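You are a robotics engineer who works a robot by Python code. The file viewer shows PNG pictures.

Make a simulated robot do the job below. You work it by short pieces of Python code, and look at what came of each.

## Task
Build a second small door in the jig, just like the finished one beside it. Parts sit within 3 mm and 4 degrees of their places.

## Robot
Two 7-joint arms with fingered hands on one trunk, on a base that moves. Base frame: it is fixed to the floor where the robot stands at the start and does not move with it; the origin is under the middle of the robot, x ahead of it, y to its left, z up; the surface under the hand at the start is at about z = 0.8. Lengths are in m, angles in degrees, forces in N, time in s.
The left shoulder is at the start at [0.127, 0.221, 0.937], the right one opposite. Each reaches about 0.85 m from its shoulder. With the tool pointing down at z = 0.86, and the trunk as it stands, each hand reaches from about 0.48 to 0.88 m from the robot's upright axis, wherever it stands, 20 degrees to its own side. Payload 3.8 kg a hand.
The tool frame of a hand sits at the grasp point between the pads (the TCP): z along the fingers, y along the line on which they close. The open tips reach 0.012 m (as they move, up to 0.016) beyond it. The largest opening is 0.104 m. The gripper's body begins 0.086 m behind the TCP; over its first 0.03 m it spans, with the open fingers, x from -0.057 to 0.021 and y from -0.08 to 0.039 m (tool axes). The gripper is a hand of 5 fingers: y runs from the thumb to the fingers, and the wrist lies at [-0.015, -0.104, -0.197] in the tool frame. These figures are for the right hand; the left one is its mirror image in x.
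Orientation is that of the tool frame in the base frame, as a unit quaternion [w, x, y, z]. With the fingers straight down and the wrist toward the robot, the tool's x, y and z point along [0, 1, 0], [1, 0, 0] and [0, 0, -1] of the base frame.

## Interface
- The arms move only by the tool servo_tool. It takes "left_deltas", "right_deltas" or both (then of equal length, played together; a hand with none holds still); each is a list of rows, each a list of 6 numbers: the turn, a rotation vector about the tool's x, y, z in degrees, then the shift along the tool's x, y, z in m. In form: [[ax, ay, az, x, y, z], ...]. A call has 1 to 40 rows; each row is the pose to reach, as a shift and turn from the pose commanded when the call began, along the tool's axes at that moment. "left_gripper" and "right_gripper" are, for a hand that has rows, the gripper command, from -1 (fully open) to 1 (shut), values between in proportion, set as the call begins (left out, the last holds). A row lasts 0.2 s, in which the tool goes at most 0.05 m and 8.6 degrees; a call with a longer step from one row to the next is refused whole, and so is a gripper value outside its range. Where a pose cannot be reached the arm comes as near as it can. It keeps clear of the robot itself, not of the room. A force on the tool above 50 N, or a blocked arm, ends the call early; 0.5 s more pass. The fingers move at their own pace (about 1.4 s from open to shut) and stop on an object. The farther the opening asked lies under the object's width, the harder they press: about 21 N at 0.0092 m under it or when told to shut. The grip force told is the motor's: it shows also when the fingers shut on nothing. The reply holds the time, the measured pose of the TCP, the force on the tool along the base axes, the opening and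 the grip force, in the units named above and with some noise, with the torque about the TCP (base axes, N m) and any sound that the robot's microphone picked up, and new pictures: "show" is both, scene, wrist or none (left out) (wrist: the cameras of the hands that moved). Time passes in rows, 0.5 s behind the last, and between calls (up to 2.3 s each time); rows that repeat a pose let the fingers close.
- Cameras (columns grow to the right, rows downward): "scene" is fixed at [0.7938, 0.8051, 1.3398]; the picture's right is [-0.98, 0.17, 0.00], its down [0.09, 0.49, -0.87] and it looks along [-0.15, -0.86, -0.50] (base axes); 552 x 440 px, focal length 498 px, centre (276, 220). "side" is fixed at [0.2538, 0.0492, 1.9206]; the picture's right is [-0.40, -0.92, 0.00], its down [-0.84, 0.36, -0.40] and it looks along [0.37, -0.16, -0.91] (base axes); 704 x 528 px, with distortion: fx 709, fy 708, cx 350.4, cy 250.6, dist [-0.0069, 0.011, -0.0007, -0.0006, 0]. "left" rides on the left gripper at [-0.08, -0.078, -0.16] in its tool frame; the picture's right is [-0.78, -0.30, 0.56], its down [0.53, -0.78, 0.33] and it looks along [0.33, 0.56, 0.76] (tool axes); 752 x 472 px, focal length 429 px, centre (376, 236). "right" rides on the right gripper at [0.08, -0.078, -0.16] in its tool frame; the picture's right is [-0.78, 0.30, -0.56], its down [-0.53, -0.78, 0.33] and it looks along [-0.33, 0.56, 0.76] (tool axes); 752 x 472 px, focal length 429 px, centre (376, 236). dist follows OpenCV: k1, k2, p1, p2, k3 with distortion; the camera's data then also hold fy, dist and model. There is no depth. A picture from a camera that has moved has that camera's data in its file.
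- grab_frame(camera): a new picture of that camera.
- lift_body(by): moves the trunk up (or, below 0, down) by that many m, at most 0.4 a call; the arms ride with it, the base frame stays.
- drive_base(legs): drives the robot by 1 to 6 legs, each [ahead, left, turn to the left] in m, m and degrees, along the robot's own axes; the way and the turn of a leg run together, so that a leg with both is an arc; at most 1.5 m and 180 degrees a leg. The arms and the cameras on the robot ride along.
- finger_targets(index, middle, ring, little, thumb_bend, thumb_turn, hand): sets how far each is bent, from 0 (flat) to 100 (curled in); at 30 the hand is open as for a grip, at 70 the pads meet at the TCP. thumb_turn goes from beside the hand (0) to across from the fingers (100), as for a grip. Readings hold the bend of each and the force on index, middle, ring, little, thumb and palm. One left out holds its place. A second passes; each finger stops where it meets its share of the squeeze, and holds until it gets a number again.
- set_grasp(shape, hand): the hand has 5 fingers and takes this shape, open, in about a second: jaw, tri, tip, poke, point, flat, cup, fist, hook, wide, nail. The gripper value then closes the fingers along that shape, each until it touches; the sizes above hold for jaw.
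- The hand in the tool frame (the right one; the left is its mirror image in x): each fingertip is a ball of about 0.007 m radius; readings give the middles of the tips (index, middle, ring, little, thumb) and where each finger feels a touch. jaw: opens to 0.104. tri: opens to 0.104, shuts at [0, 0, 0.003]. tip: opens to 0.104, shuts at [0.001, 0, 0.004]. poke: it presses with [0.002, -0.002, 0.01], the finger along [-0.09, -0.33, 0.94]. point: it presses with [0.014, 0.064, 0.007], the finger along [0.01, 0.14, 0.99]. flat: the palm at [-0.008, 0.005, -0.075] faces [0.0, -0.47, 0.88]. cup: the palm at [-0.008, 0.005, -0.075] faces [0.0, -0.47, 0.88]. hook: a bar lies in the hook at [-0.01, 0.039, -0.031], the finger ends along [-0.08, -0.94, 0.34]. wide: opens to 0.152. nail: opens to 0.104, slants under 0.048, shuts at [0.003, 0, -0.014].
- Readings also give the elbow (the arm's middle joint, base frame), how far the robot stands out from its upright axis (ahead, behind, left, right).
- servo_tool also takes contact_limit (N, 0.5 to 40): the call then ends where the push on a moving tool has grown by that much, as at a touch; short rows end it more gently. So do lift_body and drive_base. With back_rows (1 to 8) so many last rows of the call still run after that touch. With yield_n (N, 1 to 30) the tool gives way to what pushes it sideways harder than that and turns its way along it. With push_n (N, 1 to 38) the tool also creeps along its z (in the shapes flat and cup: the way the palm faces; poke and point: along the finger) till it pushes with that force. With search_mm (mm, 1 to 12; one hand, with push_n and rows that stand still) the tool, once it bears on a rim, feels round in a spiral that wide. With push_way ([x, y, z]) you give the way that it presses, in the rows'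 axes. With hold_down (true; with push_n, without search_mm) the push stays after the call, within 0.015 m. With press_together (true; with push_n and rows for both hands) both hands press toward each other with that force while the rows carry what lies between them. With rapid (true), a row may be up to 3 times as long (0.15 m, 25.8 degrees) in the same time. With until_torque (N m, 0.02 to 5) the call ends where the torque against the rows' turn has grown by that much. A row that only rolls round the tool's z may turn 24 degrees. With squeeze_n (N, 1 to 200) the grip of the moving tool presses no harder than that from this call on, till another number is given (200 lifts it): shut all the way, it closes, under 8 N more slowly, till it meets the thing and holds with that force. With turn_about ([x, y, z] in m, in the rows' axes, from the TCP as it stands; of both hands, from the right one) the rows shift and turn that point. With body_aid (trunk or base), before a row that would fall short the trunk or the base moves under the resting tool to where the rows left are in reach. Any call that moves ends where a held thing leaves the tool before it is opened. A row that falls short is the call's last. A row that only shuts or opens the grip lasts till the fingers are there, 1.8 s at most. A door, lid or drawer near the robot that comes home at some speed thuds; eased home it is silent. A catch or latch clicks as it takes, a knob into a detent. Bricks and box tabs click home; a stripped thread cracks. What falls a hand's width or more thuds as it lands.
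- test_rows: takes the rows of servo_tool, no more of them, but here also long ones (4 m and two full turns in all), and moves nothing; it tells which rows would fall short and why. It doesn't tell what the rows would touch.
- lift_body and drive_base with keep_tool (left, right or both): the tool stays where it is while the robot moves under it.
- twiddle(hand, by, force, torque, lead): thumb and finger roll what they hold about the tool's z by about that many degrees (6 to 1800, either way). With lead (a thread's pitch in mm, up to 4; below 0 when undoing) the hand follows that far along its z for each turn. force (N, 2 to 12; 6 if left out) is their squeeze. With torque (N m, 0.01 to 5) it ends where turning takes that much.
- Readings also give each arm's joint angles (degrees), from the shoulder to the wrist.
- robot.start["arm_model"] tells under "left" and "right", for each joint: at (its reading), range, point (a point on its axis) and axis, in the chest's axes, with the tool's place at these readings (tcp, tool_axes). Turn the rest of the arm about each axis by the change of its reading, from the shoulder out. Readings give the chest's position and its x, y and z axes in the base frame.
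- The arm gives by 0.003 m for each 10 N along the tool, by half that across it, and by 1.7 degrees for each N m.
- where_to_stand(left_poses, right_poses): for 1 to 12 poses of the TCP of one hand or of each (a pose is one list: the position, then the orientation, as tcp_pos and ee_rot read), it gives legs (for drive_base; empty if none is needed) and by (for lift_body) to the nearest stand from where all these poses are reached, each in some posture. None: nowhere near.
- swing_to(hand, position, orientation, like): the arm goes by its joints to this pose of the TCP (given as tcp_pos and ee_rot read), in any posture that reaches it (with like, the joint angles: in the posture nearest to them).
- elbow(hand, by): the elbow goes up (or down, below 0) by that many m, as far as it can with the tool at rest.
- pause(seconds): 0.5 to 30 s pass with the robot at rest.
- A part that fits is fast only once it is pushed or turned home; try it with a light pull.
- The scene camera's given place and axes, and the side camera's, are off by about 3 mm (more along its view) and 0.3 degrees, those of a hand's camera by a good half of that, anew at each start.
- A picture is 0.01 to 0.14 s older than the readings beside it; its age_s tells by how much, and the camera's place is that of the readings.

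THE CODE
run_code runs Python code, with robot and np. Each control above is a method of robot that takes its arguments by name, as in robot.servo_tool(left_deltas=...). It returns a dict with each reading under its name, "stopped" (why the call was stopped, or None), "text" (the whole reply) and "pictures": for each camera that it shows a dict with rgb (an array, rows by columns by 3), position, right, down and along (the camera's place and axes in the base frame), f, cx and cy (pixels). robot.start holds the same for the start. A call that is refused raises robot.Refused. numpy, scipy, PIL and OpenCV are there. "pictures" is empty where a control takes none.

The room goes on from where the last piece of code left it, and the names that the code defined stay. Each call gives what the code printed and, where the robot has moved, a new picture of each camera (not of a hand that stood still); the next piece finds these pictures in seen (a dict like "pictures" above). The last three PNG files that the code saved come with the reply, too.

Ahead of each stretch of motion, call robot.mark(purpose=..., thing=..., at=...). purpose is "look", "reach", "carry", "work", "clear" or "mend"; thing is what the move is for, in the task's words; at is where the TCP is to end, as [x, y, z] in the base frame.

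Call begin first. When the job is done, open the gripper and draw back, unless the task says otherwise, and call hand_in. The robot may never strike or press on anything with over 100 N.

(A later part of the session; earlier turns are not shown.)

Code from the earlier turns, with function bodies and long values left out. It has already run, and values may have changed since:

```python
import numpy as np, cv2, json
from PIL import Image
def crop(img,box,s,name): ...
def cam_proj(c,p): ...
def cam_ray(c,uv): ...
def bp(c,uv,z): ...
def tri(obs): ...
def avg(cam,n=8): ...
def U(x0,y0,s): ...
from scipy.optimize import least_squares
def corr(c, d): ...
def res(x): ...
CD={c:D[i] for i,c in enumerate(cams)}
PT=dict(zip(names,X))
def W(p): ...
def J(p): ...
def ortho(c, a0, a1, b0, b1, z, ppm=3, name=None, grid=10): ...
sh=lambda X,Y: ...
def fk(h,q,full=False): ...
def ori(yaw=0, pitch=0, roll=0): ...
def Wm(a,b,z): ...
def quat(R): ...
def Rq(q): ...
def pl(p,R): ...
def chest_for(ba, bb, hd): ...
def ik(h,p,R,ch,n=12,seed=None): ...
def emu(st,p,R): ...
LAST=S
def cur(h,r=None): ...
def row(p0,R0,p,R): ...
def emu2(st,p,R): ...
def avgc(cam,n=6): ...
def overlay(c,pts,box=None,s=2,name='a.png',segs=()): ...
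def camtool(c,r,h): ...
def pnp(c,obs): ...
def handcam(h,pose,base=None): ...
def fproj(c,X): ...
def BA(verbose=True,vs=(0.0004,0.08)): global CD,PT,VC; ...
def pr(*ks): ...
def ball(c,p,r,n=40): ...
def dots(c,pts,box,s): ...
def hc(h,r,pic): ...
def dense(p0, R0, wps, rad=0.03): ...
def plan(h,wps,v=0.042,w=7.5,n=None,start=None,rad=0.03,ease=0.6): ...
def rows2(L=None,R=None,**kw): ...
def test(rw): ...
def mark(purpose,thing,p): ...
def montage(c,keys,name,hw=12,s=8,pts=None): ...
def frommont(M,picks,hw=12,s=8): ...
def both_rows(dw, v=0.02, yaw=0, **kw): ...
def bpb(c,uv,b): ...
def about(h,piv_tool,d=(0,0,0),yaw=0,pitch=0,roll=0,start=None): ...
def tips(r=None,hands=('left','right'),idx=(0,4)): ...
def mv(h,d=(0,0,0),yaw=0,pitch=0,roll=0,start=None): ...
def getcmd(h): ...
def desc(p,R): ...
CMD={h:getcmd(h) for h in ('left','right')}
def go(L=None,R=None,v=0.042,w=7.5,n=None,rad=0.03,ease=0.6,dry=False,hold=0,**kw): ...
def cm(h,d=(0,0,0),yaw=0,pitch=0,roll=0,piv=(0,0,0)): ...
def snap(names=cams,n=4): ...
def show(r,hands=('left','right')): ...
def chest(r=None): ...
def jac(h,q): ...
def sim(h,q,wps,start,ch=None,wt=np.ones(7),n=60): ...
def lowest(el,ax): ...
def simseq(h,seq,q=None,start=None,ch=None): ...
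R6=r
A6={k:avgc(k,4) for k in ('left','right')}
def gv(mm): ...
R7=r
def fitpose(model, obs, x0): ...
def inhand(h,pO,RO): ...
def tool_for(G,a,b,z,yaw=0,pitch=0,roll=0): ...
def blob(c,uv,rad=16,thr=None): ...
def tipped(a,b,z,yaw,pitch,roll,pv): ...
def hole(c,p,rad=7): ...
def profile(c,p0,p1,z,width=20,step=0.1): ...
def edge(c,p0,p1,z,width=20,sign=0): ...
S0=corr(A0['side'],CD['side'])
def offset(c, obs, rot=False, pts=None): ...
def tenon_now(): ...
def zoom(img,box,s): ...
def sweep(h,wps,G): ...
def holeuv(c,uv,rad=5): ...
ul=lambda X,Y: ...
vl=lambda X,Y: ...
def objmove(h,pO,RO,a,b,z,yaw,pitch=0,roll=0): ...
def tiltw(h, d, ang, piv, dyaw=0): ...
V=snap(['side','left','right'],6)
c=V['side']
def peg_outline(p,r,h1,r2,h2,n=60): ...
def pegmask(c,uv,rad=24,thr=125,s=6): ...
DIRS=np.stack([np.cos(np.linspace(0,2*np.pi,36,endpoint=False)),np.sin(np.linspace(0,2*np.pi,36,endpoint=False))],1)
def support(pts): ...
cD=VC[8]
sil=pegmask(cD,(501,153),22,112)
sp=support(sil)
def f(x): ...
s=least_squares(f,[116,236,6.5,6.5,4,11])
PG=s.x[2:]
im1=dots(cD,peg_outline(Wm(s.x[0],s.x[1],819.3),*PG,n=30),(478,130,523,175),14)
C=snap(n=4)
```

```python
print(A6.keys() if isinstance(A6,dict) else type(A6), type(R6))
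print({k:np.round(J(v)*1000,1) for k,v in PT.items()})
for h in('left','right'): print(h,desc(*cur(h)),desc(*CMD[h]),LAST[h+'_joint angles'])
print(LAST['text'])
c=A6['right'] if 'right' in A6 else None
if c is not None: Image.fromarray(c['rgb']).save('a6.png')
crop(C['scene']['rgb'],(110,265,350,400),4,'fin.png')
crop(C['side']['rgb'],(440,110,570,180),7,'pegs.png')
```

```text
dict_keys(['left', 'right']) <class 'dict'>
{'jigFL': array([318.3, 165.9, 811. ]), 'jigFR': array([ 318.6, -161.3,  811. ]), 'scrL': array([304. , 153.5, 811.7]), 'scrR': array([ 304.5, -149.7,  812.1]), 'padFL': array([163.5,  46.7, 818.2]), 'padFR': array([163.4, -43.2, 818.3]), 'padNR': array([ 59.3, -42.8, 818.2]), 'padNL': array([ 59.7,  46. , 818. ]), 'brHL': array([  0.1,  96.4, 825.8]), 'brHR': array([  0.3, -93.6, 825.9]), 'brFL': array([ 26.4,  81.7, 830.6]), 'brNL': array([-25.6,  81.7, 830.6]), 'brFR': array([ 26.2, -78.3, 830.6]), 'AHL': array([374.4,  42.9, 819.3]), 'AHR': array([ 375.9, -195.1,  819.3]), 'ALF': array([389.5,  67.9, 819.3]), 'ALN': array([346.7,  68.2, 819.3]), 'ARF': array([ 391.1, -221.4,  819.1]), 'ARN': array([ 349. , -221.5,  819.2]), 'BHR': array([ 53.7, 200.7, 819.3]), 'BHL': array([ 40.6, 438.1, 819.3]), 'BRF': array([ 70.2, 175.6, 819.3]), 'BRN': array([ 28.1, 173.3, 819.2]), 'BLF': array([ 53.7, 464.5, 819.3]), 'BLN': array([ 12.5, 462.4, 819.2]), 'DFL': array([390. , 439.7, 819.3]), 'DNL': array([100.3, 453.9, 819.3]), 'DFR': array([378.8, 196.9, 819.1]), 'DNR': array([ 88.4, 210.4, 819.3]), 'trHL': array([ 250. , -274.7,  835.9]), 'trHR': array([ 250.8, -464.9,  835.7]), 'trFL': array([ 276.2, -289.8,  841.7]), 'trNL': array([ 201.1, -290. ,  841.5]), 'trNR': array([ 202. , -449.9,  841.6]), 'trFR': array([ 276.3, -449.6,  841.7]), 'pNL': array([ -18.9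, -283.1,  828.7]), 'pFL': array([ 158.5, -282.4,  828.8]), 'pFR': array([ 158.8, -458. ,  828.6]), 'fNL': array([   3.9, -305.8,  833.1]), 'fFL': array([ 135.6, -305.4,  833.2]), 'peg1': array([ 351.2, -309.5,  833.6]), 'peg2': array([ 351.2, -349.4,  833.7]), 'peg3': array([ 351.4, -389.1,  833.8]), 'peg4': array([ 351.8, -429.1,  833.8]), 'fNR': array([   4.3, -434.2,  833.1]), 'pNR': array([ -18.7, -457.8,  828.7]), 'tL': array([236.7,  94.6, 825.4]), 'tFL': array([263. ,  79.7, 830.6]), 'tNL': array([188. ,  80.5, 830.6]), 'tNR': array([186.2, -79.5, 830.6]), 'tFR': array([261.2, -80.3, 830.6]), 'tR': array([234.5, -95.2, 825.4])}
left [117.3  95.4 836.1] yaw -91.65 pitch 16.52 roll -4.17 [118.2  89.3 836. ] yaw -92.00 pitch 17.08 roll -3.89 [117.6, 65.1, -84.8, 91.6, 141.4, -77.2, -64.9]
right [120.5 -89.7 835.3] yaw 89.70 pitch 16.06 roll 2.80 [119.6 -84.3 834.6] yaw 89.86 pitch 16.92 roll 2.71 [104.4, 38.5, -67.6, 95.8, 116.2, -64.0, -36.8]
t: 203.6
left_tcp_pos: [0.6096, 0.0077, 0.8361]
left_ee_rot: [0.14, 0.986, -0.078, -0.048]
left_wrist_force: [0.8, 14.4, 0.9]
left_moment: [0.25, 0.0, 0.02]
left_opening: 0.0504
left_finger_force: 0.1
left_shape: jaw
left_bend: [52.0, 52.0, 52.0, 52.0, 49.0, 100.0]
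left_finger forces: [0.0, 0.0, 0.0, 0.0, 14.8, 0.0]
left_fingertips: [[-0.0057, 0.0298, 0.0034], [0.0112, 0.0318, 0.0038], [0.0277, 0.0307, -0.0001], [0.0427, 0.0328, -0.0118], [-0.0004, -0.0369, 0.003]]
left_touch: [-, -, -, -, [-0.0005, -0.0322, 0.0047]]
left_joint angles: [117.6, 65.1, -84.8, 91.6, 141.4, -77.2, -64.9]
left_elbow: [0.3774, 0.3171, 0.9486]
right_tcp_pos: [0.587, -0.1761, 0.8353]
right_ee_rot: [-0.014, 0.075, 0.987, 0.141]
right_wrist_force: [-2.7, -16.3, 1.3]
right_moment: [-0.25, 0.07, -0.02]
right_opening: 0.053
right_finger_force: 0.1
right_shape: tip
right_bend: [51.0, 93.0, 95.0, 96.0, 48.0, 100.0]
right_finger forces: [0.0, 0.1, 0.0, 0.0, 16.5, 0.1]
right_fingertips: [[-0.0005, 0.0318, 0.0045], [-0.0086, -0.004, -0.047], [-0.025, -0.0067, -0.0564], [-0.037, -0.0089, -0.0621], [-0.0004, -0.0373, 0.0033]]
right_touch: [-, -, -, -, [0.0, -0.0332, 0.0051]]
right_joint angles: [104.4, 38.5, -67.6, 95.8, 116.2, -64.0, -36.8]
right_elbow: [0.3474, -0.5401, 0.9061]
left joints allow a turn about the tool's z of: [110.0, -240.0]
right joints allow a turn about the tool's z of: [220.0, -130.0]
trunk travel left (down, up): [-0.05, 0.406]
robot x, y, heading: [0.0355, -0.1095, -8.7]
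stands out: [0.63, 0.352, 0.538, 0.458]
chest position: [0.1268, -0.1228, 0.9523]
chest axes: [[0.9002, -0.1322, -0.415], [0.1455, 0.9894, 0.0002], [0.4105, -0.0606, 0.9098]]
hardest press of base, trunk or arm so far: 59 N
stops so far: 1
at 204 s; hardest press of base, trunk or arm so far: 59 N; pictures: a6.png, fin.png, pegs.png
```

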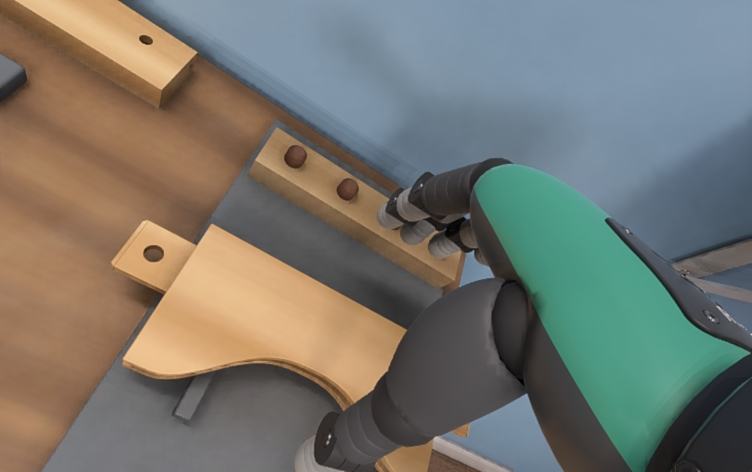

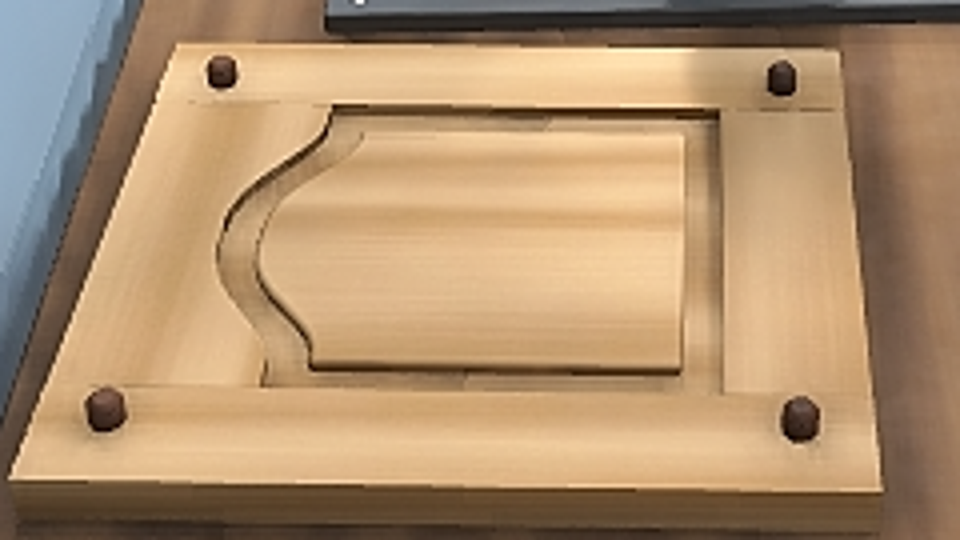

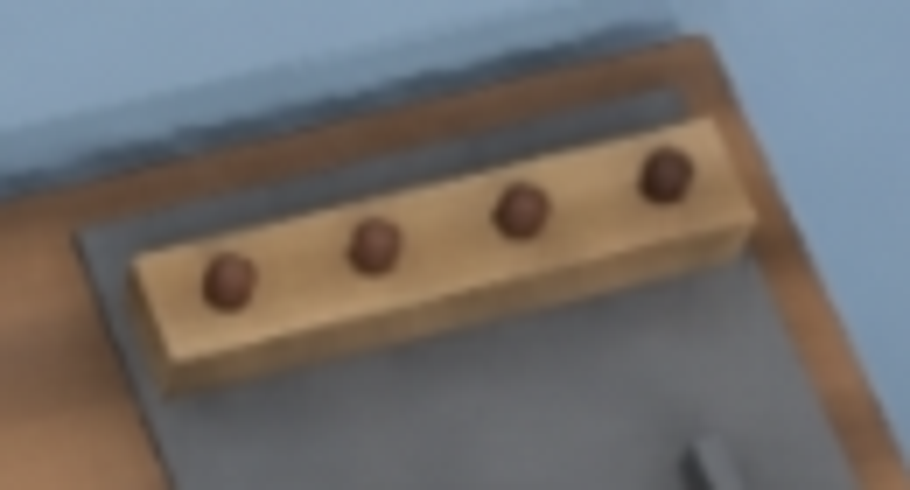

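```python
tips()
Lw=[(Wm(118,101,837),ori(-92,17,-4),0.006),(Wm(116,116,880),ori(-88,15,-3),0.03),(Wm(30,350,930),ori(-35,0,0))]
Rw=[(Wm(120,-96,836),ori(90,17,3),0.006),(Wm(124,-111,880),ori(85,15,3),0.03),(Wm(250,-230,915),ori(35,5,0),0.06),(Wm(345,-310,880),ori(0,0,0))]
print('left'); simseq('left',[('park',Lw)])
print('right'); q,st=simseq('right',[('peg1',Rw),('down',[(Wm(351,-310,837),ori(0,0,0))]),('up',[(Wm(351,-310,875),ori(0,0,0))]),('hFR',[(Wm(239,-95,870),ori(0,0,0))]),('dn',[(Wm(239,-95,842),ori(0,0,0))]),
 ('peg2',[(Wm(239,-95,870),ori(0,0,0)),(Wm(351,-350,875),ori(0,0,0)),(Wm(351,-350,837),ori(0,0,0))]),('hFL',[(Wm(351,-350,875),ori(0,0,0)),(Wm(239,95,870),ori(20,0,0)),(Wm(239,95,842),ori(20,0,0))]),
 ('peg3',[(Wm(239,95,870),ori(20,0,0)),(Wm(351,-390,875),ori(-5,0,0)),(Wm(351,-390,837),ori(-5,0,0))]),('hNL',[(Wm(351,-390,875),ori(-5,0,0)),(Wm(0,96,870),ori(30,0,0)),(Wm(0,96,842),ori(30,0,0))]),
 ('peg4',[(Wm(0,96,870),ori(30,0,0)),(Wm(351,-430,875),ori(-10,0,0)),(Wm(351,-430,837),ori(-10,0,0))]),('hNR',[(Wm(351,-430,875),ori(-10,0,0)),(Wm(0,-94,870),ori(0,0,0)),(Wm(0,-94,842),ori(0,0,0))])])
```

```text
left 0 tip [111.2  66.  841.7] touch None bend 52.0
    left 4 tip [117.  130.  822.8] touch [116.7 125.  822.5] bend 49.0
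    right 0 tip [121.4 -57.9 839.7] touch None bend 51.0
    right 4 tip [ 120.1 -124.7  821.8] touch [ 119.7 -120.2  821.2] bend 48.0
left
park     [134.  98. -75. 101. 112. -92. -25.] elbow [-317.  413.  939.] lowest 864 at a=-317 b=413 margin 22 err 0.0
right
peg1     [126.  32. -85.  60.  76. -72.  30.] elbow [ -51. -453.  993.] lowest 833 at a=-67 b=-487 margin 43 err 0.0
down     [123.  33. -87.  62.  74. -68.  31.] elbow [ -50. -456.  975.] lowest 912 at a=-50 b=-456 margin 43 err 0.0
up       [126.  31. -85.  58.  76. -71.  29.] elbow [ -48. -448.  991.] lowest 912 at a=-50 b=-456 margin 44 err 0.0
hFR      [129.  18. -88.  82.  70. -82.  64.] elbow [ -32. -388. 1010.] lowest 925 at a=-48 b=-448 margin 33 err 0.0
dn       [127.  19. -89.  84.  68. -80.  66.] elbow [ -30. -392.  998.] lowest 933 at a=-30 b=-392 margin 33 err 0.0
peg2     [122.  36. -86.  61.  76. -67.  26.] elbow [ -59. -473.  973.] lowest 909 at a=-59 b=-473 margin 33 err 0.0
hFL      [126. -14. -87.  47.  73. -70.  44.] elbow [ -37. -225.  992.] lowest 912 at a=-58 b=-471 margin 8 err 0.0
peg3     [123.  39. -87.  60.  75. -67.  28.] elbow [ -66. -484.  973.] lowest 910 at a=-66 b=-484 margin 8 err 0.0
hNL      [132.  -0. -85. 104.  72. -81.  77.] elbow [ -30. -294. 1026.] lowest 913 at a=-65 b=-482 margin 23 err 0.0
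peg4     [123.  41. -87.  58.  74. -68.  29.] elbow [ -71. -492.  973.] lowest 910 at a=-71 b=-492 margin 23 err 0.0
hNR      [134.  28. -84. 131.  77. -98. 101.] elbow [ -53. -434. 1030.] lowest 912 at a=-71 b=-490 margin 13 err 0.0
at 204 s; hardest press of base, trunk or arm so far: 59 N; pictures: none, as the robot has not moved
```

```python
mark('clear','stiles',Wm(124,-111,875))
r=go(L=[(Wm(118,102,837),ori(-92,17,-4),0.005),(Wm(116,114,875),ori(-88,15,-3))],
     R=[(Wm(120,-97,836),ori(90,17,3),0.005),(Wm(124,-109,875),ori(86,15,3))],v=0.016,w=5)
C=snap(n=4)
for k in('hNL','hNR','hFL','hFR'): pass
H={'NL':(0.6,96.6),'NR':(0.9,-93.8),'FL':(238.9,95.4),'FR':(239.2,-94.7)}
for k,(a,b) in H.items(): print(k,np.round(hole(C['side'],Wm(a,b,830.0),rad=5)[0],1))
```

```text
t 205.3 stopped None
  left [116.1 113.2 874.8] yaw -88.1 pitch 14.8 roll -3.3 F [-0.8 -0.6  0.5] M [ 0.01  0.   -0.02] open 0.0459 ff [0.0, 0.1, 0.0, 0.0, 0.1, 0.0] q [121.  67. -82.  92. 140. -80. -59.]
  right [ 124.7 -109.   875. ] yaw 85.9 pitch 15.2 roll 2.9 F [-0.7 -0.4 -0.3] M [0.01 0.02 0.01] open 0.0469 ff [0.0, 0.1, 0.0, 0.1, 0.0, 0.0] q [109.  41. -67.  96. 117. -66. -32.]
   ["left joints allow a turn about the tool's z of: [100.0, -240.0]", "right joints allow a turn about the tool's z of: [220.0, -120.0]", 'hardest press of base, trunk or arm so far: 59 N', 'stops so far: 1']
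   elbows [[-165.0, 376.0, 956.0], [-73.0, -494.0, 926.0]]
NL [ -0.1  96.5 830. ]
NR [  1.4 -94.5 830. ]
FL [238.2  97.1 830. ]
FR [239.9 -94.1 830. ]
at 205 s; hardest press of base, trunk or arm so far: 59 N; pictures: scene, right, left, side
```

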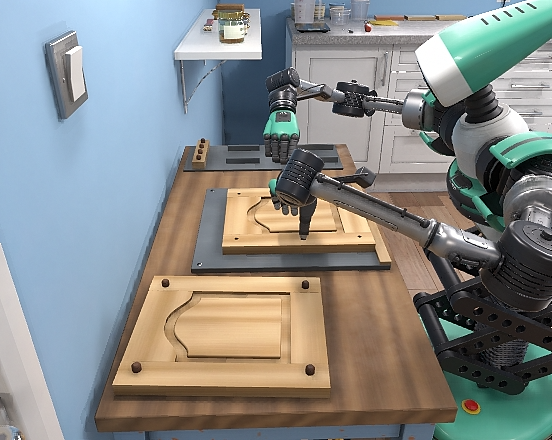

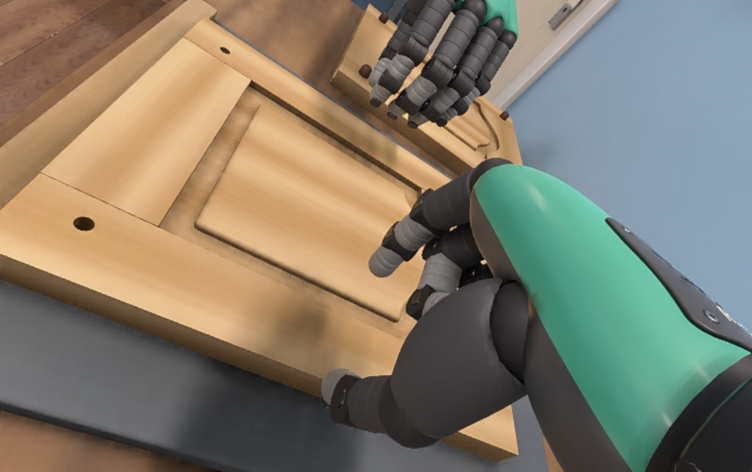

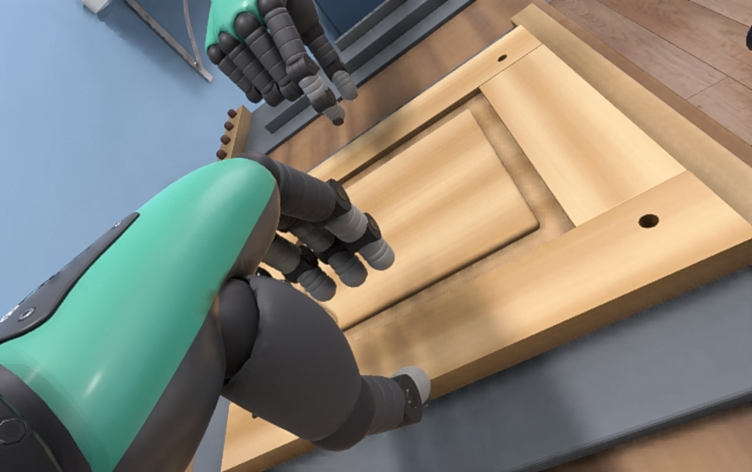

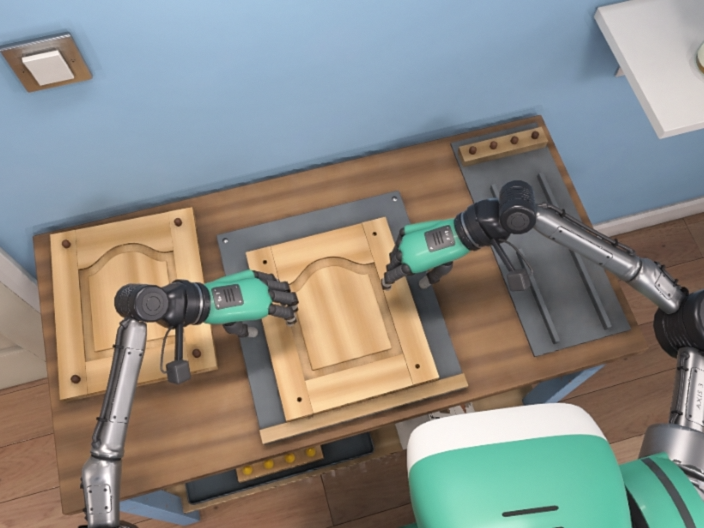

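```python
print(J(C['scene']['position'])*1000, J(C['side']['position'])*1000)
for pos,y,p in [((20,360,930),-30,0),((60,350,920),-60,10),((60,350,920),-75,15),((120,350,920),-70,15),((40,350,920),-50,15),((0,350,920),-45,20),((100,350,900),-65,20),((60,340,900),-60,20)]:
    c=corr(handcam('left',(Wm(*pos),ori(y,p,0)),C['left']),CD['left'])
    print(pos,y,p,'cam',np.round(J(c['position'])*1000),[np.round(cam_proj(c,Wm(a,b,831))[0]).tolist() for a,b in H.values()],np.round(cam_proj(c,Wm(351,-370,831))[0]))
    simseq('left',[('park',[(Wm(*pos),ori(y,p,0))])])
```

```text
[ 188.0188  912.7484 1339.5878] [-241.1085   86.7224 1919.6502]
(20, 360, 930) -30 0 cam [ -87.  330. 1088.] [[735.0, -19.0], [911.0, -302.0], [435.0, -26.0], [542.0, -200.0]] [ 584. -390.]
park     [133. 101. -72. 103. 111. -91. -22.] elbow [-331.  411.  936.] lowest 861 at a=-331 b=411 margin 24 err 0.0
(60, 350, 920) -60 10 cam [ -60.  400. 1062.] [[590.0, 29.0], [591.0, -110.0], [353.0, 118.0], [389.0, 4.0]] [370. -71.]
park     [129.  91. -77.  85. 129. -93. -55.] elbow [-282.  411.  948.] lowest 875 at a=-282 b=411 margin 22 err 0.0
(60, 350, 920) -75 15 cam [ -47.  441. 1053.] [[516.0, 77.0], [493.0, -15.0], [318.0, 188.0], [337.0, 93.0]] [312.  42.]
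park     [ 127.   85.  -78.   74.  137. -103.  -69.] elbow [-253.  407.  954.] lowest 882 at a=-252 b=407 margin 12 err 0.0
(120, 350, 920) -70 15 cam [   6.  431. 1053.] [[623.0, 28.0], [585.0, -72.0], [375.0, 150.0], [394.0, 50.0]] [361.  -2.]
park     [128.  76. -79.  62. 134. -99. -69.] elbow [-206.  394.  964.] lowest 888 at a=-204 b=394 margin 16 err 0.0
(40, 350, 920) -50 15 cam [ -95.  387. 1053.] [[637.0, 46.0], [677.0, -109.0], [395.0, 110.0], [451.0, -3.0]] [451. -85.]
park     [127. 101. -76.  94. 131. -84. -49.] elbow [-333.  411.  937.] lowest 864 at a=-333 b=411 margin 24 err 0.0
(0, 350, 920) -45 20 cam [-146.  383. 1042.] [[622.0, 74.0], [687.0, -76.0], [407.0, 122.0], [474.0, 17.0]] [489. -65.]
park     [127. 113. -75. 103. 136. -79. -48.] elbow [-392.  399.  925.] lowest 853 at a=-392 b=399 margin 24 err 0.0
(100, 350, 900) -65 20 cam [ -25.  431. 1022.] [[632.0, 32.0], [614.0, -69.0], [382.0, 148.0], [417.0, 52.0]] [397.   1.]
park     [123.  86. -79.  73. 140. -90. -68.] elbow [-254.  408.  949.] lowest 880 at a=-254 b=408 margin 23 err 0.0
(60, 340, 900) -60 20 cam [ -72.  410. 1022.] [[604.0, 57.0], [612.0, -61.0], [371.0, 151.0], [416.0, 51.0]] [408.  -9.]
park     [123.  97. -79.  88. 140. -84. -62.] elbow [-310.  412.  941.] lowest 871 at a=-310 b=412 margin 24 err 0.0
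at 205 s; hardest press of base, trunk or arm so far: 59 N; pictures: none, as the robot has not moved
```

```python
for pos,y,p in [((60,340,905),-70,25),((50,335,900),-68,26),((50,330,900),-72,24)]:
    c=corr(handcam('left',(Wm(*pos),ori(y,p,0)),C['left']),CD['left'])
    print(pos,y,p,'cam',np.round(J(c['position'])*1000),[np.round(cam_proj(c,Wm(a,b,831))[0]).tolist() for a,b in H.values()],np.round(cam_proj(c,Wm(351,-370,831))[0]))
    simseq('left',[('park',[(Wm(*pos),ori(y,p,0))])])
Lw=[(Wm(90,200,902),ori(-80,19,-1),0.05),(Wm(50,335,902),ori(-68,25,0))]
Rw=[(Wm(160,-150,900),ori(70,11,2),0.04),(Wm(290,-265,905),ori(15,2,0),0.06),(Wm(349,-310.5,872),ori(0,0,0))]
simseq('right',[('peg1',Rw)])
print(go(L=Lw,R=Rw,dry=True))
```

```text
(60, 340, 905) -70 25 cam [ -61.  441. 1016.] [[561.0, 101.0], [552.0, 14.0], [354.0, 203.0], [389.0, 116.0]] [376.  70.]
park     [122.  92. -79.  79. 148. -92. -72.] elbow [-285.  412.  944.] lowest 876 at a=-285 b=412 margin 16 err 0.0
(50, 335, 900) -68 26 cam [ -76.  434. 1008.] [[560.0, 105.0], [558.0, 15.0], [353.0, 204.0], [393.0, 116.0]] [385.  69.]
park     [121.  96. -80.  84. 149. -89. -71.] elbow [-305.  412.  941.] lowest 873 at a=-305 b=412 margin 15 err 0.0
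(50, 330, 900) -72 24 cam [ -67.  434. 1013.] [[535.0, 108.0], [526.0, 21.0], [333.0, 212.0], [368.0, 123.0]] [355.  77.]
park     [122.  93. -80.  82. 148. -92. -72.] elbow [-292.  412.  943.] lowest 875 at a=-292 b=412 margin 16 err 0.0
peg1     [126.  31. -86.  59.  76. -71.  29.] elbow [ -49. -452.  991.] lowest 859 at a=-70 b=-496 margin 42 err 0.0
every row is in reach [16, 16]
None
at 205 s; hardest press of base, trunk or arm so far: 59 N; pictures: scene, side
```

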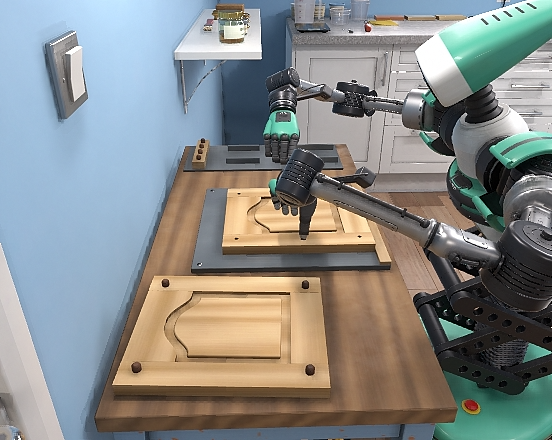

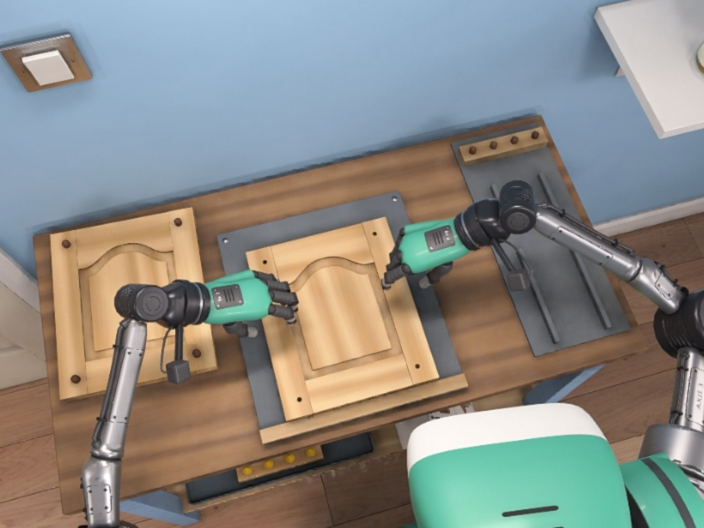

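```python
Rw[-1]=(Wm(350,-310.5,866),ori(0,0,0))
mark('reach','first peg',Rw[-1][0])
r=go(L=Lw,R=Rw,right_gripper=gv(27))
tips(hands=('right',),idx=(0,1,2,3,4))
C=snap(n=5); P1=C; R1_=LAST
c=C['right']
im=c['rgb'].copy()
crop(im,(260,150,500,380),4,'z.png')
print({k:np.round(cam_proj(c,PT[k])[0],1) for k in('peg1','peg2','peg3','peg4')})
```

```text
t 208.9 stopped None
  left [ 51.  336.  899.3] yaw -68.1 pitch 24.8 roll 0.0 F [ 0.2  0.2 -0.2] M [ 0.02 -0.03  0.  ] open 0.0459 ff [0.0, 0.0, 0.0, 0.1, 0.0, 0.1] q [117.  96. -76.  84. 148. -89. -71.]
  right [ 352.5 -310.4  863.8] yaw -0.0 pitch -0.2 roll 0.3 F [-0.7 -1.2 -0.3] M [-0.    0.01 -0.02] open 0.0279 ff [0.0, 0.0, 0.1, 0.1, 0.0, 0.0] q [125.  31. -86.  59.  76. -70.  29.]
   ["left joints allow a turn about the tool's z of: [40.0, -150.0]", "right joints allow a turn about the tool's z of: [60.0, -50.0]", 'hardest press of base, trunk or arm so far: 59 N', 'stops so far: 1']
   elbows [[-305.0, 414.0, 946.0], [-50.0, -448.0, 987.0]]
    right 0 tip [ 374.1 -310.9  859.9] touch None bend 59.0
    right 1 tip [ 348.6 -319.3  910.8] touch None bend 93.0
    right 2 tip [ 345.6 -336.3  918.8] touch None bend 95.0
    right 3 tip [ 343.9 -347.5  925.1] touch None bend 96.0
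    right 4 tip [ 330.  -309.8  861.2] touch None bend 60.0
{'peg1': array([331. , 329.1]), 'peg2': array([392.1, 363.4]), 'peg3': array([446.6, 393.5]), 'peg4': array([495.6, 420.3])}
at 209 s; hardest press of base, trunk or arm so far: 59 N; pictures: scene, right, left, side, z.png
```

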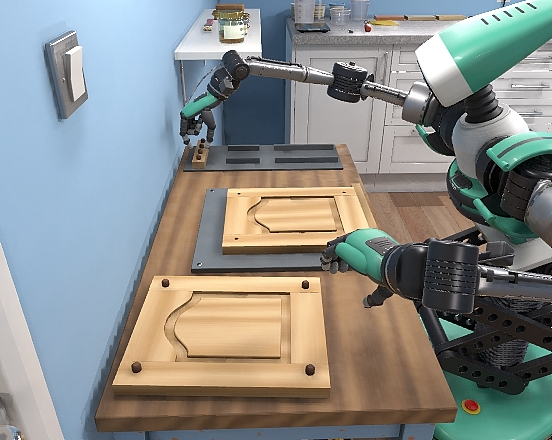

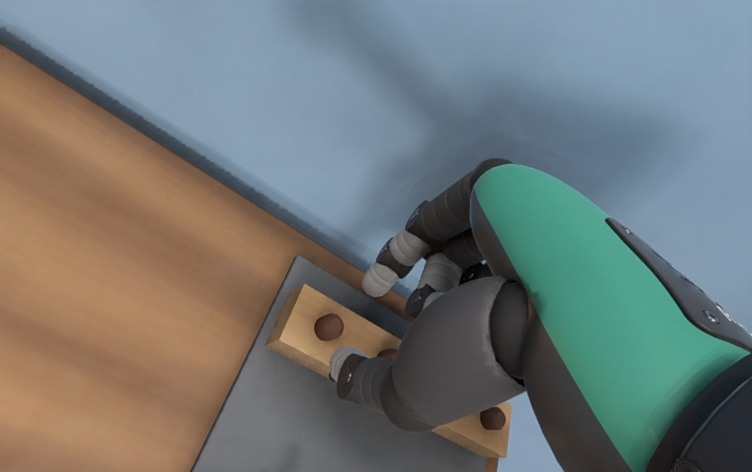

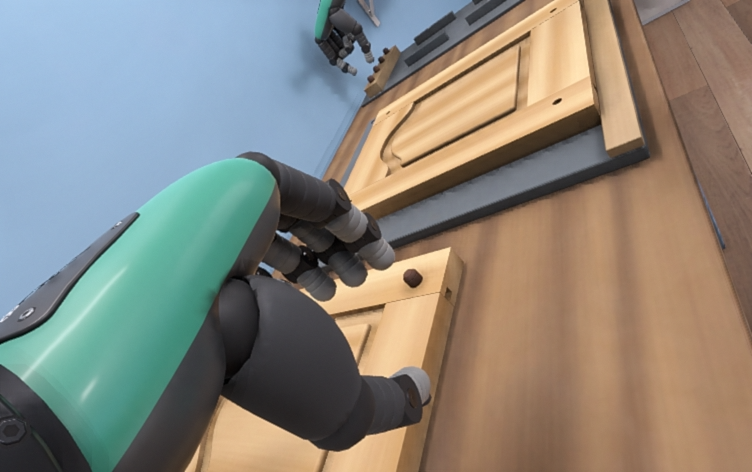

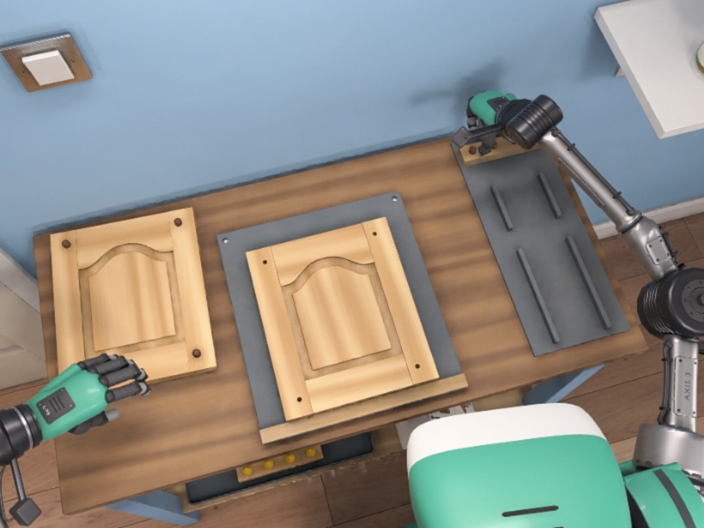

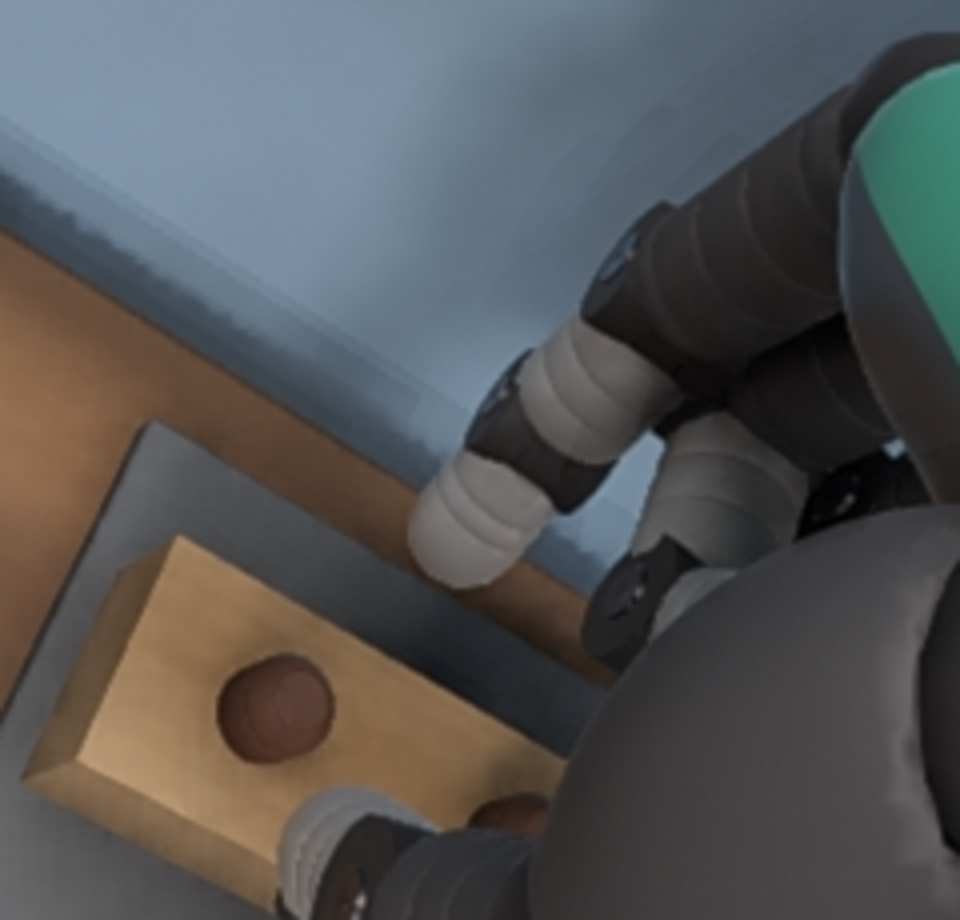

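```python
A=avgc('right',12); c=hc('right',LAST,A); P1['right']=c
q=c['rgb'][300:356,301:357].astype(float)
q=np.clip((q-30)*255/120,0,255).astype(np.uint8)
Image.fromarray(q).resize((896,896),Image.BICUBIC).save('z.png')
cl=hc('left',LAST,avgc('left',12)); P1['left']=cl
q=cl['rgb'][258:300,392:434].astype(float)
q=np.clip((q-10)*255/110,0,255).astype(np.uint8)
Image.fromarray(q).resize((840,840),Image.BICUBIC).save('z2.png')
print(J(c['position'])*1000, J(cl['position'])*1000)
print(PG)
```

```text
[ 275.2565 -231.067  1026.1192] [ -73.4988  432.9555 1010.3258]
[6.4516 7.5884 5.7638 8.7626]
at 209 s; hardest press of base, trunk or arm so far: 59 N; pictures: z.png, z2.png
```

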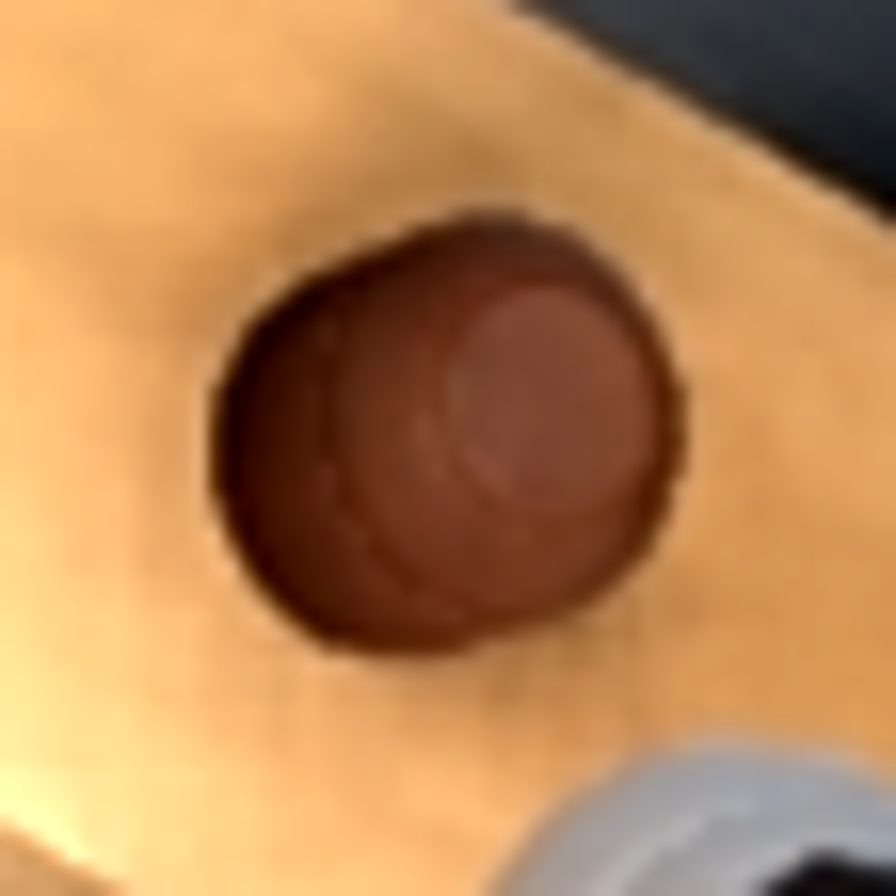

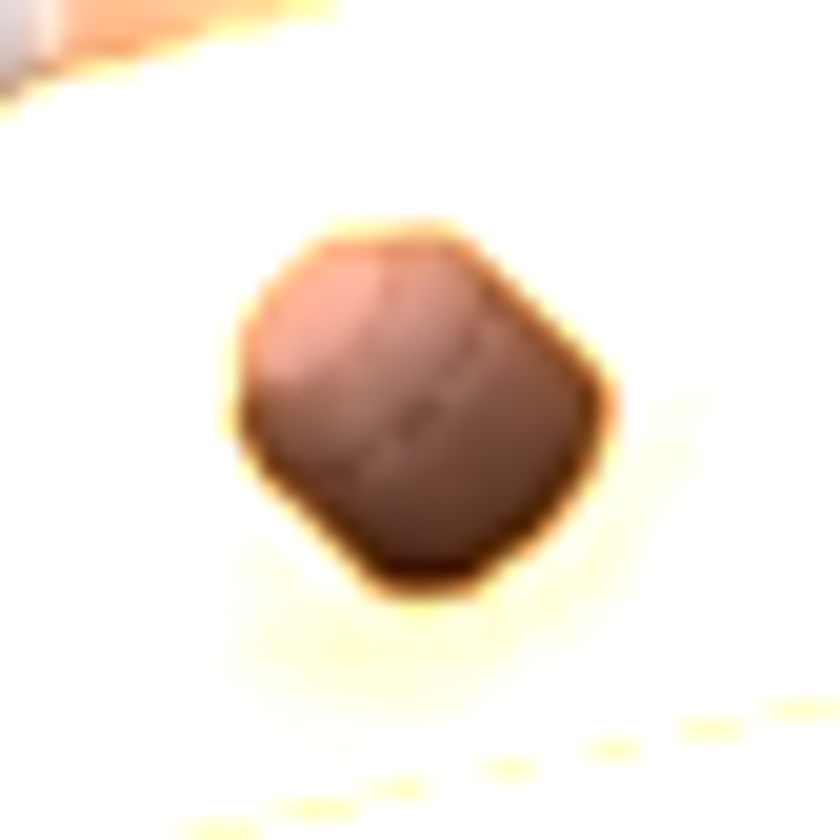

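```python
def sil(c,uv,rad=24,s=6,ch=1,thr=None):
    x0,y0=int(uv[0])-rad,int(uv[1])-rad
    q=c['rgb'][y0:y0+2*rad,x0:x0+2*rad].astype(np.float32)
    big=cv2.resize(q,None,fx=s,fy=s,interpolation=cv2.INTER_CUBIC)
    m=((big[...,ch]<thr)&(big[...,0]>big[...,2]+3)).astype(np.uint8)
    m=cv2.morphologyEx(m,cv2.MORPH_OPEN,np.ones((7,7),np.uint8))
    n,lab,st,ce=cv2.connectedComponentsWithStats(m); i=lab[rad*s,rad*s]
    cnt=max(cv2.findContours((lab==i).astype(np.uint8),0,1)[0],key=len)[:,0]
    return (cnt+0.5)/s+[x0,y0]
print(cl['rgb'][278,400:428,1]); print(c['rgb'][327,310:350,1])
sl=sil(cl,(413,278),rad=16,thr=125); sr=sil(c,(329,327),rad=22,thr=88)
def f(x):
    return support(cam_proj(cl,peg_outline(Wm(x[0],x[1],819.3),*x[2:])))-support(sl)
p0=J(bp(cl,(413,278),0.825))*1000
s=least_squares(f,[p0[0],p0[1],6.5,8,3.6,12]); print(np.round(s.x,2),np.abs(s.fun).max())
def g(x,z=826):
    return support(cam_proj(c,peg_outline(Wm(x[0],x[1],z),x[2],x[3],3.6,s.x[5])))-support(sr)
s2=least_squares(g,[351,-310,6.5,8]); print(np.round(s2.x,2),np.abs(s2.fun).max())
for z in (836,837,838,839): print(z,np.round(J(bp(c,(335.25,324.9),z/1000))*1000,1))
crop(c['rgb'],(250,245,350,365),8,'z.png'); crop(c['rgb'],(440,385,530,472),8,'z2.png')
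```

```text
[198 203 200 109  45  48  52  54  56  60  59  54  47  44  50  47  45  45  44  43  42  35  81 158 163 162 164 168]
[107 105 106 107  49  26  32  35  38  41  43  40  46  51  54  56  59  64  62  62  63  63  64  64  62  62  63  63  63  63  63  57  46  59 100 103 102 100 100 103]
[115.31 241.23   6.21   7.6    4.21  10.47] 0.21118622881749616
[ 353.48 -310.43    7.37    5.05] 1.0938201784204011
836 [ 353.3 -309.9  836. ]
837 [ 352.9 -309.4  837. ]
838 [ 352.5 -309.   838. ]
839 [ 352.1 -308.6  839. ]
at 209 s; hardest press of base, trunk or arm so far: 59 N; pictures: z.png, z2.png
```

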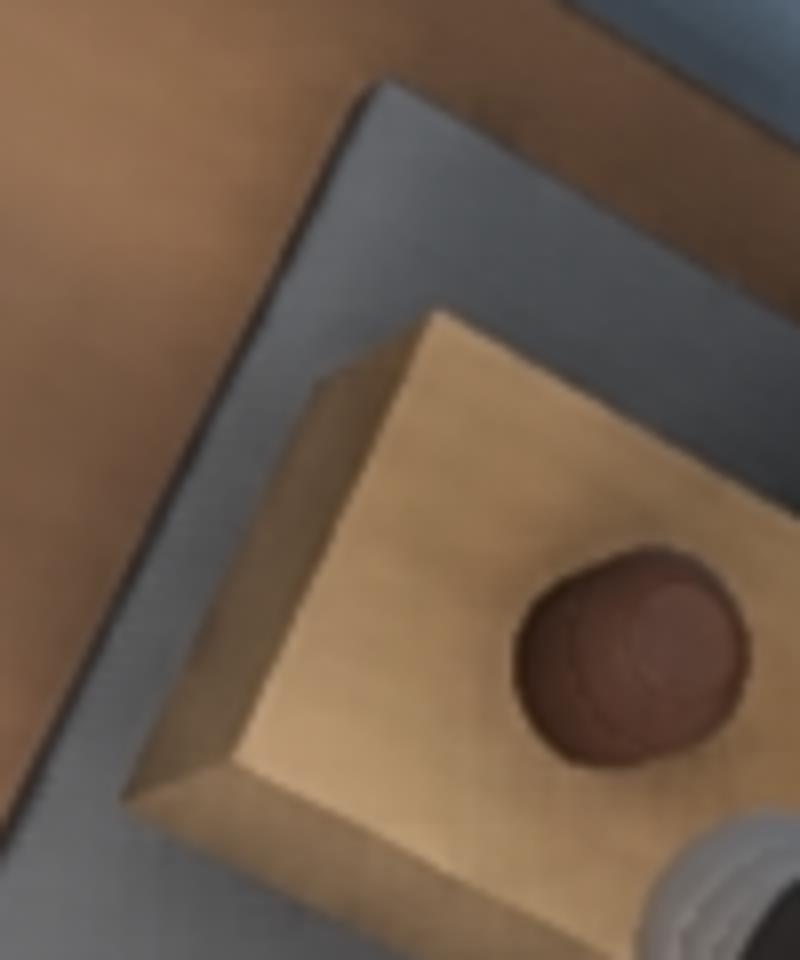

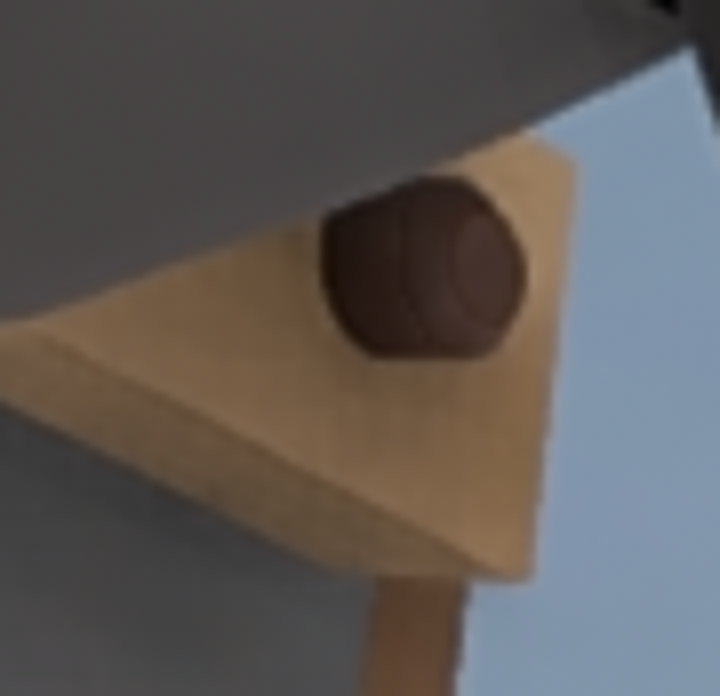

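```python
for z in (834,836,838,840):
    p1=J(bp(c,(335.25,324.9),z/1000))*1000; p4=J(bp(c,(500.75,417.75),z/1000))*1000; print(z,np.round(p1,1),np.round(p4,1),np.linalg.norm(p1-p4))
BO={'FL':(304.6,283.5),'NL':(279.1,339.6),'FR':(512.1,405.4),'NR':(506.25,457.75)}
for z in (824,826,828):
    P={k:J(bp(c,v,z/1000))*1000 for k,v in BO.items()}; print(z,{k:np.round(v[:2],1) for k,v in P.items()},'len %.1f %.1f wid %.1f %.1f'%(np.linalg.norm(P['FL']-P['FR']),np.linalg.norm(P['NL']-P['NR']),np.linalg.norm(P['FL']-P['NL']),np.linalg.norm(P['FR']-P['NR'])))
for z in (802,804,806,808): print(z,np.round(J(bp(c,(265.25,344.75),z/1000))*1000,1),np.round(J(bp(c,(289.4,292.25),z/1000))*1000,1))
for thr in (65,72,80):
    sr=sil(c,(329,327),rad=22,thr=thr)
    s2=least_squares(lambda x:support(cam_proj(c,peg_outline(Wm(x[0],x[1],826),x[2],x[3],3.6,x[4])))-support(sr),[351,-310,6.5,8,11]); print(thr,np.round(s2.x,2),np.abs(s2.fun).max())
```

```text
834 [ 354.1 -310.7  834. ] [ 354.7 -432.7  834. ] 122.04118049351165
836 [ 353.3 -309.9  836. ] [ 353.9 -430.6  836. ] 120.7707067724057
838 [ 352.5 -309.   838. ] [ 353.  -428.5  838. ] 119.50023305129973
840 [ 351.6 -308.2  840. ] [ 352.2 -426.4  840. ] 118.22975933019397
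824 {'FL': array([ 369.8, -290. ]), 'NL': array([ 337.5, -290.1]), 'FR': array([ 370.1, -451.9]), 'NR': array([ 338.1, -452.2])} len 161.9 162.1 wid 32.3 32.0
826 {'FL': array([ 368.9, -289.4]), 'NL': array([ 336.9, -289.5]), 'FR': array([ 369.1, -449.7]), 'NR': array([ 337.5, -450. ])} len 160.3 160.5 wid 32.0 31.6
828 {'FL': array([ 367.9, -288.8]), 'NL': array([ 336.2, -288.9]), 'FR': array([ 368.2, -447.5]), 'NR': array([ 336.9, -447.8])} len 158.7 158.9 wid 31.7 31.3
802 [ 338.5 -290.8  802. ] [ 370.7 -290.4  802. ]
804 [ 337.9 -290.3  804. ] [ 369.8 -289.9  804. ]
806 [ 337.3 -289.8  806. ] [ 369.  -289.4  806. ]
808 [ 336.8 -289.2  808. ] [ 368.1 -288.8  808. ]
65 [ 352.97 -309.65    6.38    7.59   11.  ] 0.30163272701179267
72 [ 353.03 -309.71    6.52    7.39   11.  ] 0.3745154100191712
80 [ 353.14 -309.87    6.75    6.92   11.  ] 0.5888845563488871
at 209 s; hardest press of base, trunk or arm so far: 59 N; pictures: none, as the robot has not moved
```

```python
PT.update({'pt1':Wm(352.8,-309.4,837.2),'pt2':Wm(352.95,-349.4,837.2),'pt3':Wm(353.1,-389.4,837.2),'pt4':Wm(353.3,-429.4,837.2),
 'hbFL':Wm(368.7,-289.3,826.4),'hbNL':Wm(336.8,-289.4,826.4),'hbFR':Wm(368.9,-449.3,826.4),'hbNR':Wm(337.3,-449.5,826.4),'hbNLb':Wm(337.2,-289.7,806.4),'hbFLb':Wm(368.8,-289.3,806.4)})
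w=cm('right',(0.7,0.9,-26.0))
mark('reach','first peg',w[0])
r=go(R=[w],v=0.007,contact_limit=4)
tips(hands=('right',))
c=hc('right',LAST,avgc('right',8)); 
im=dots(c,[PT[k] for k in('pt1','hbFL','hbNL','hbNLb','hbFLb')]) if False else None
print({k:np.round(cam_proj(c,PT[k])[0],1) for k in('pt1','pt4','hbFL','hbNL','hbNLb','hbFLb','hbNR','hbFR')})
crop(c['rgb'],(290,240,420,370),7,'z.png')
```

```text
t 210.6 stopped None
  right [ 350.1 -310.1  840.1] yaw -0.0 pitch 0.1 roll 0.2 F [ 0.6 -0.1 -0.2] M [ 0.05 -0.03 -0.01] open 0.0279 ff [0.1, 0.1, 0.0, 0.0, 0.0, 0.0] q [123.  33. -86.  62.  74. -68.  31.]
   ["right joints allow a turn about the tool's z of: [60.0, -50.0]", 'hardest press of base, trunk or arm so far: 59 N', 'stops so far: 1']
   elbows [[-304.0, 415.0, 945.0], [-50.0, -456.0, 975.0]]
    right 0 tip [ 371.7 -310.6  836.3] touch None bend 59.0
    right 4 tip [ 327.6 -309.5  837.4] touch None bend 60.0
{'pt1': array([362.4, 311.5]), 'pt4': array([534.7, 413.3]), 'hbFL': array([327.7, 267.5]), 'hbNL': array([302.3, 326.9]), 'hbNLb': array([285.4, 333.8]), 'hbFLb': array([309.7, 278.2]), 'hbNR': array([539.7, 456.2]), 'hbFR': array([543.6, 400.7])}
at 211 s; hardest press of base, trunk or arm so far: 59 N; pictures: scene, right, side, z.png
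```

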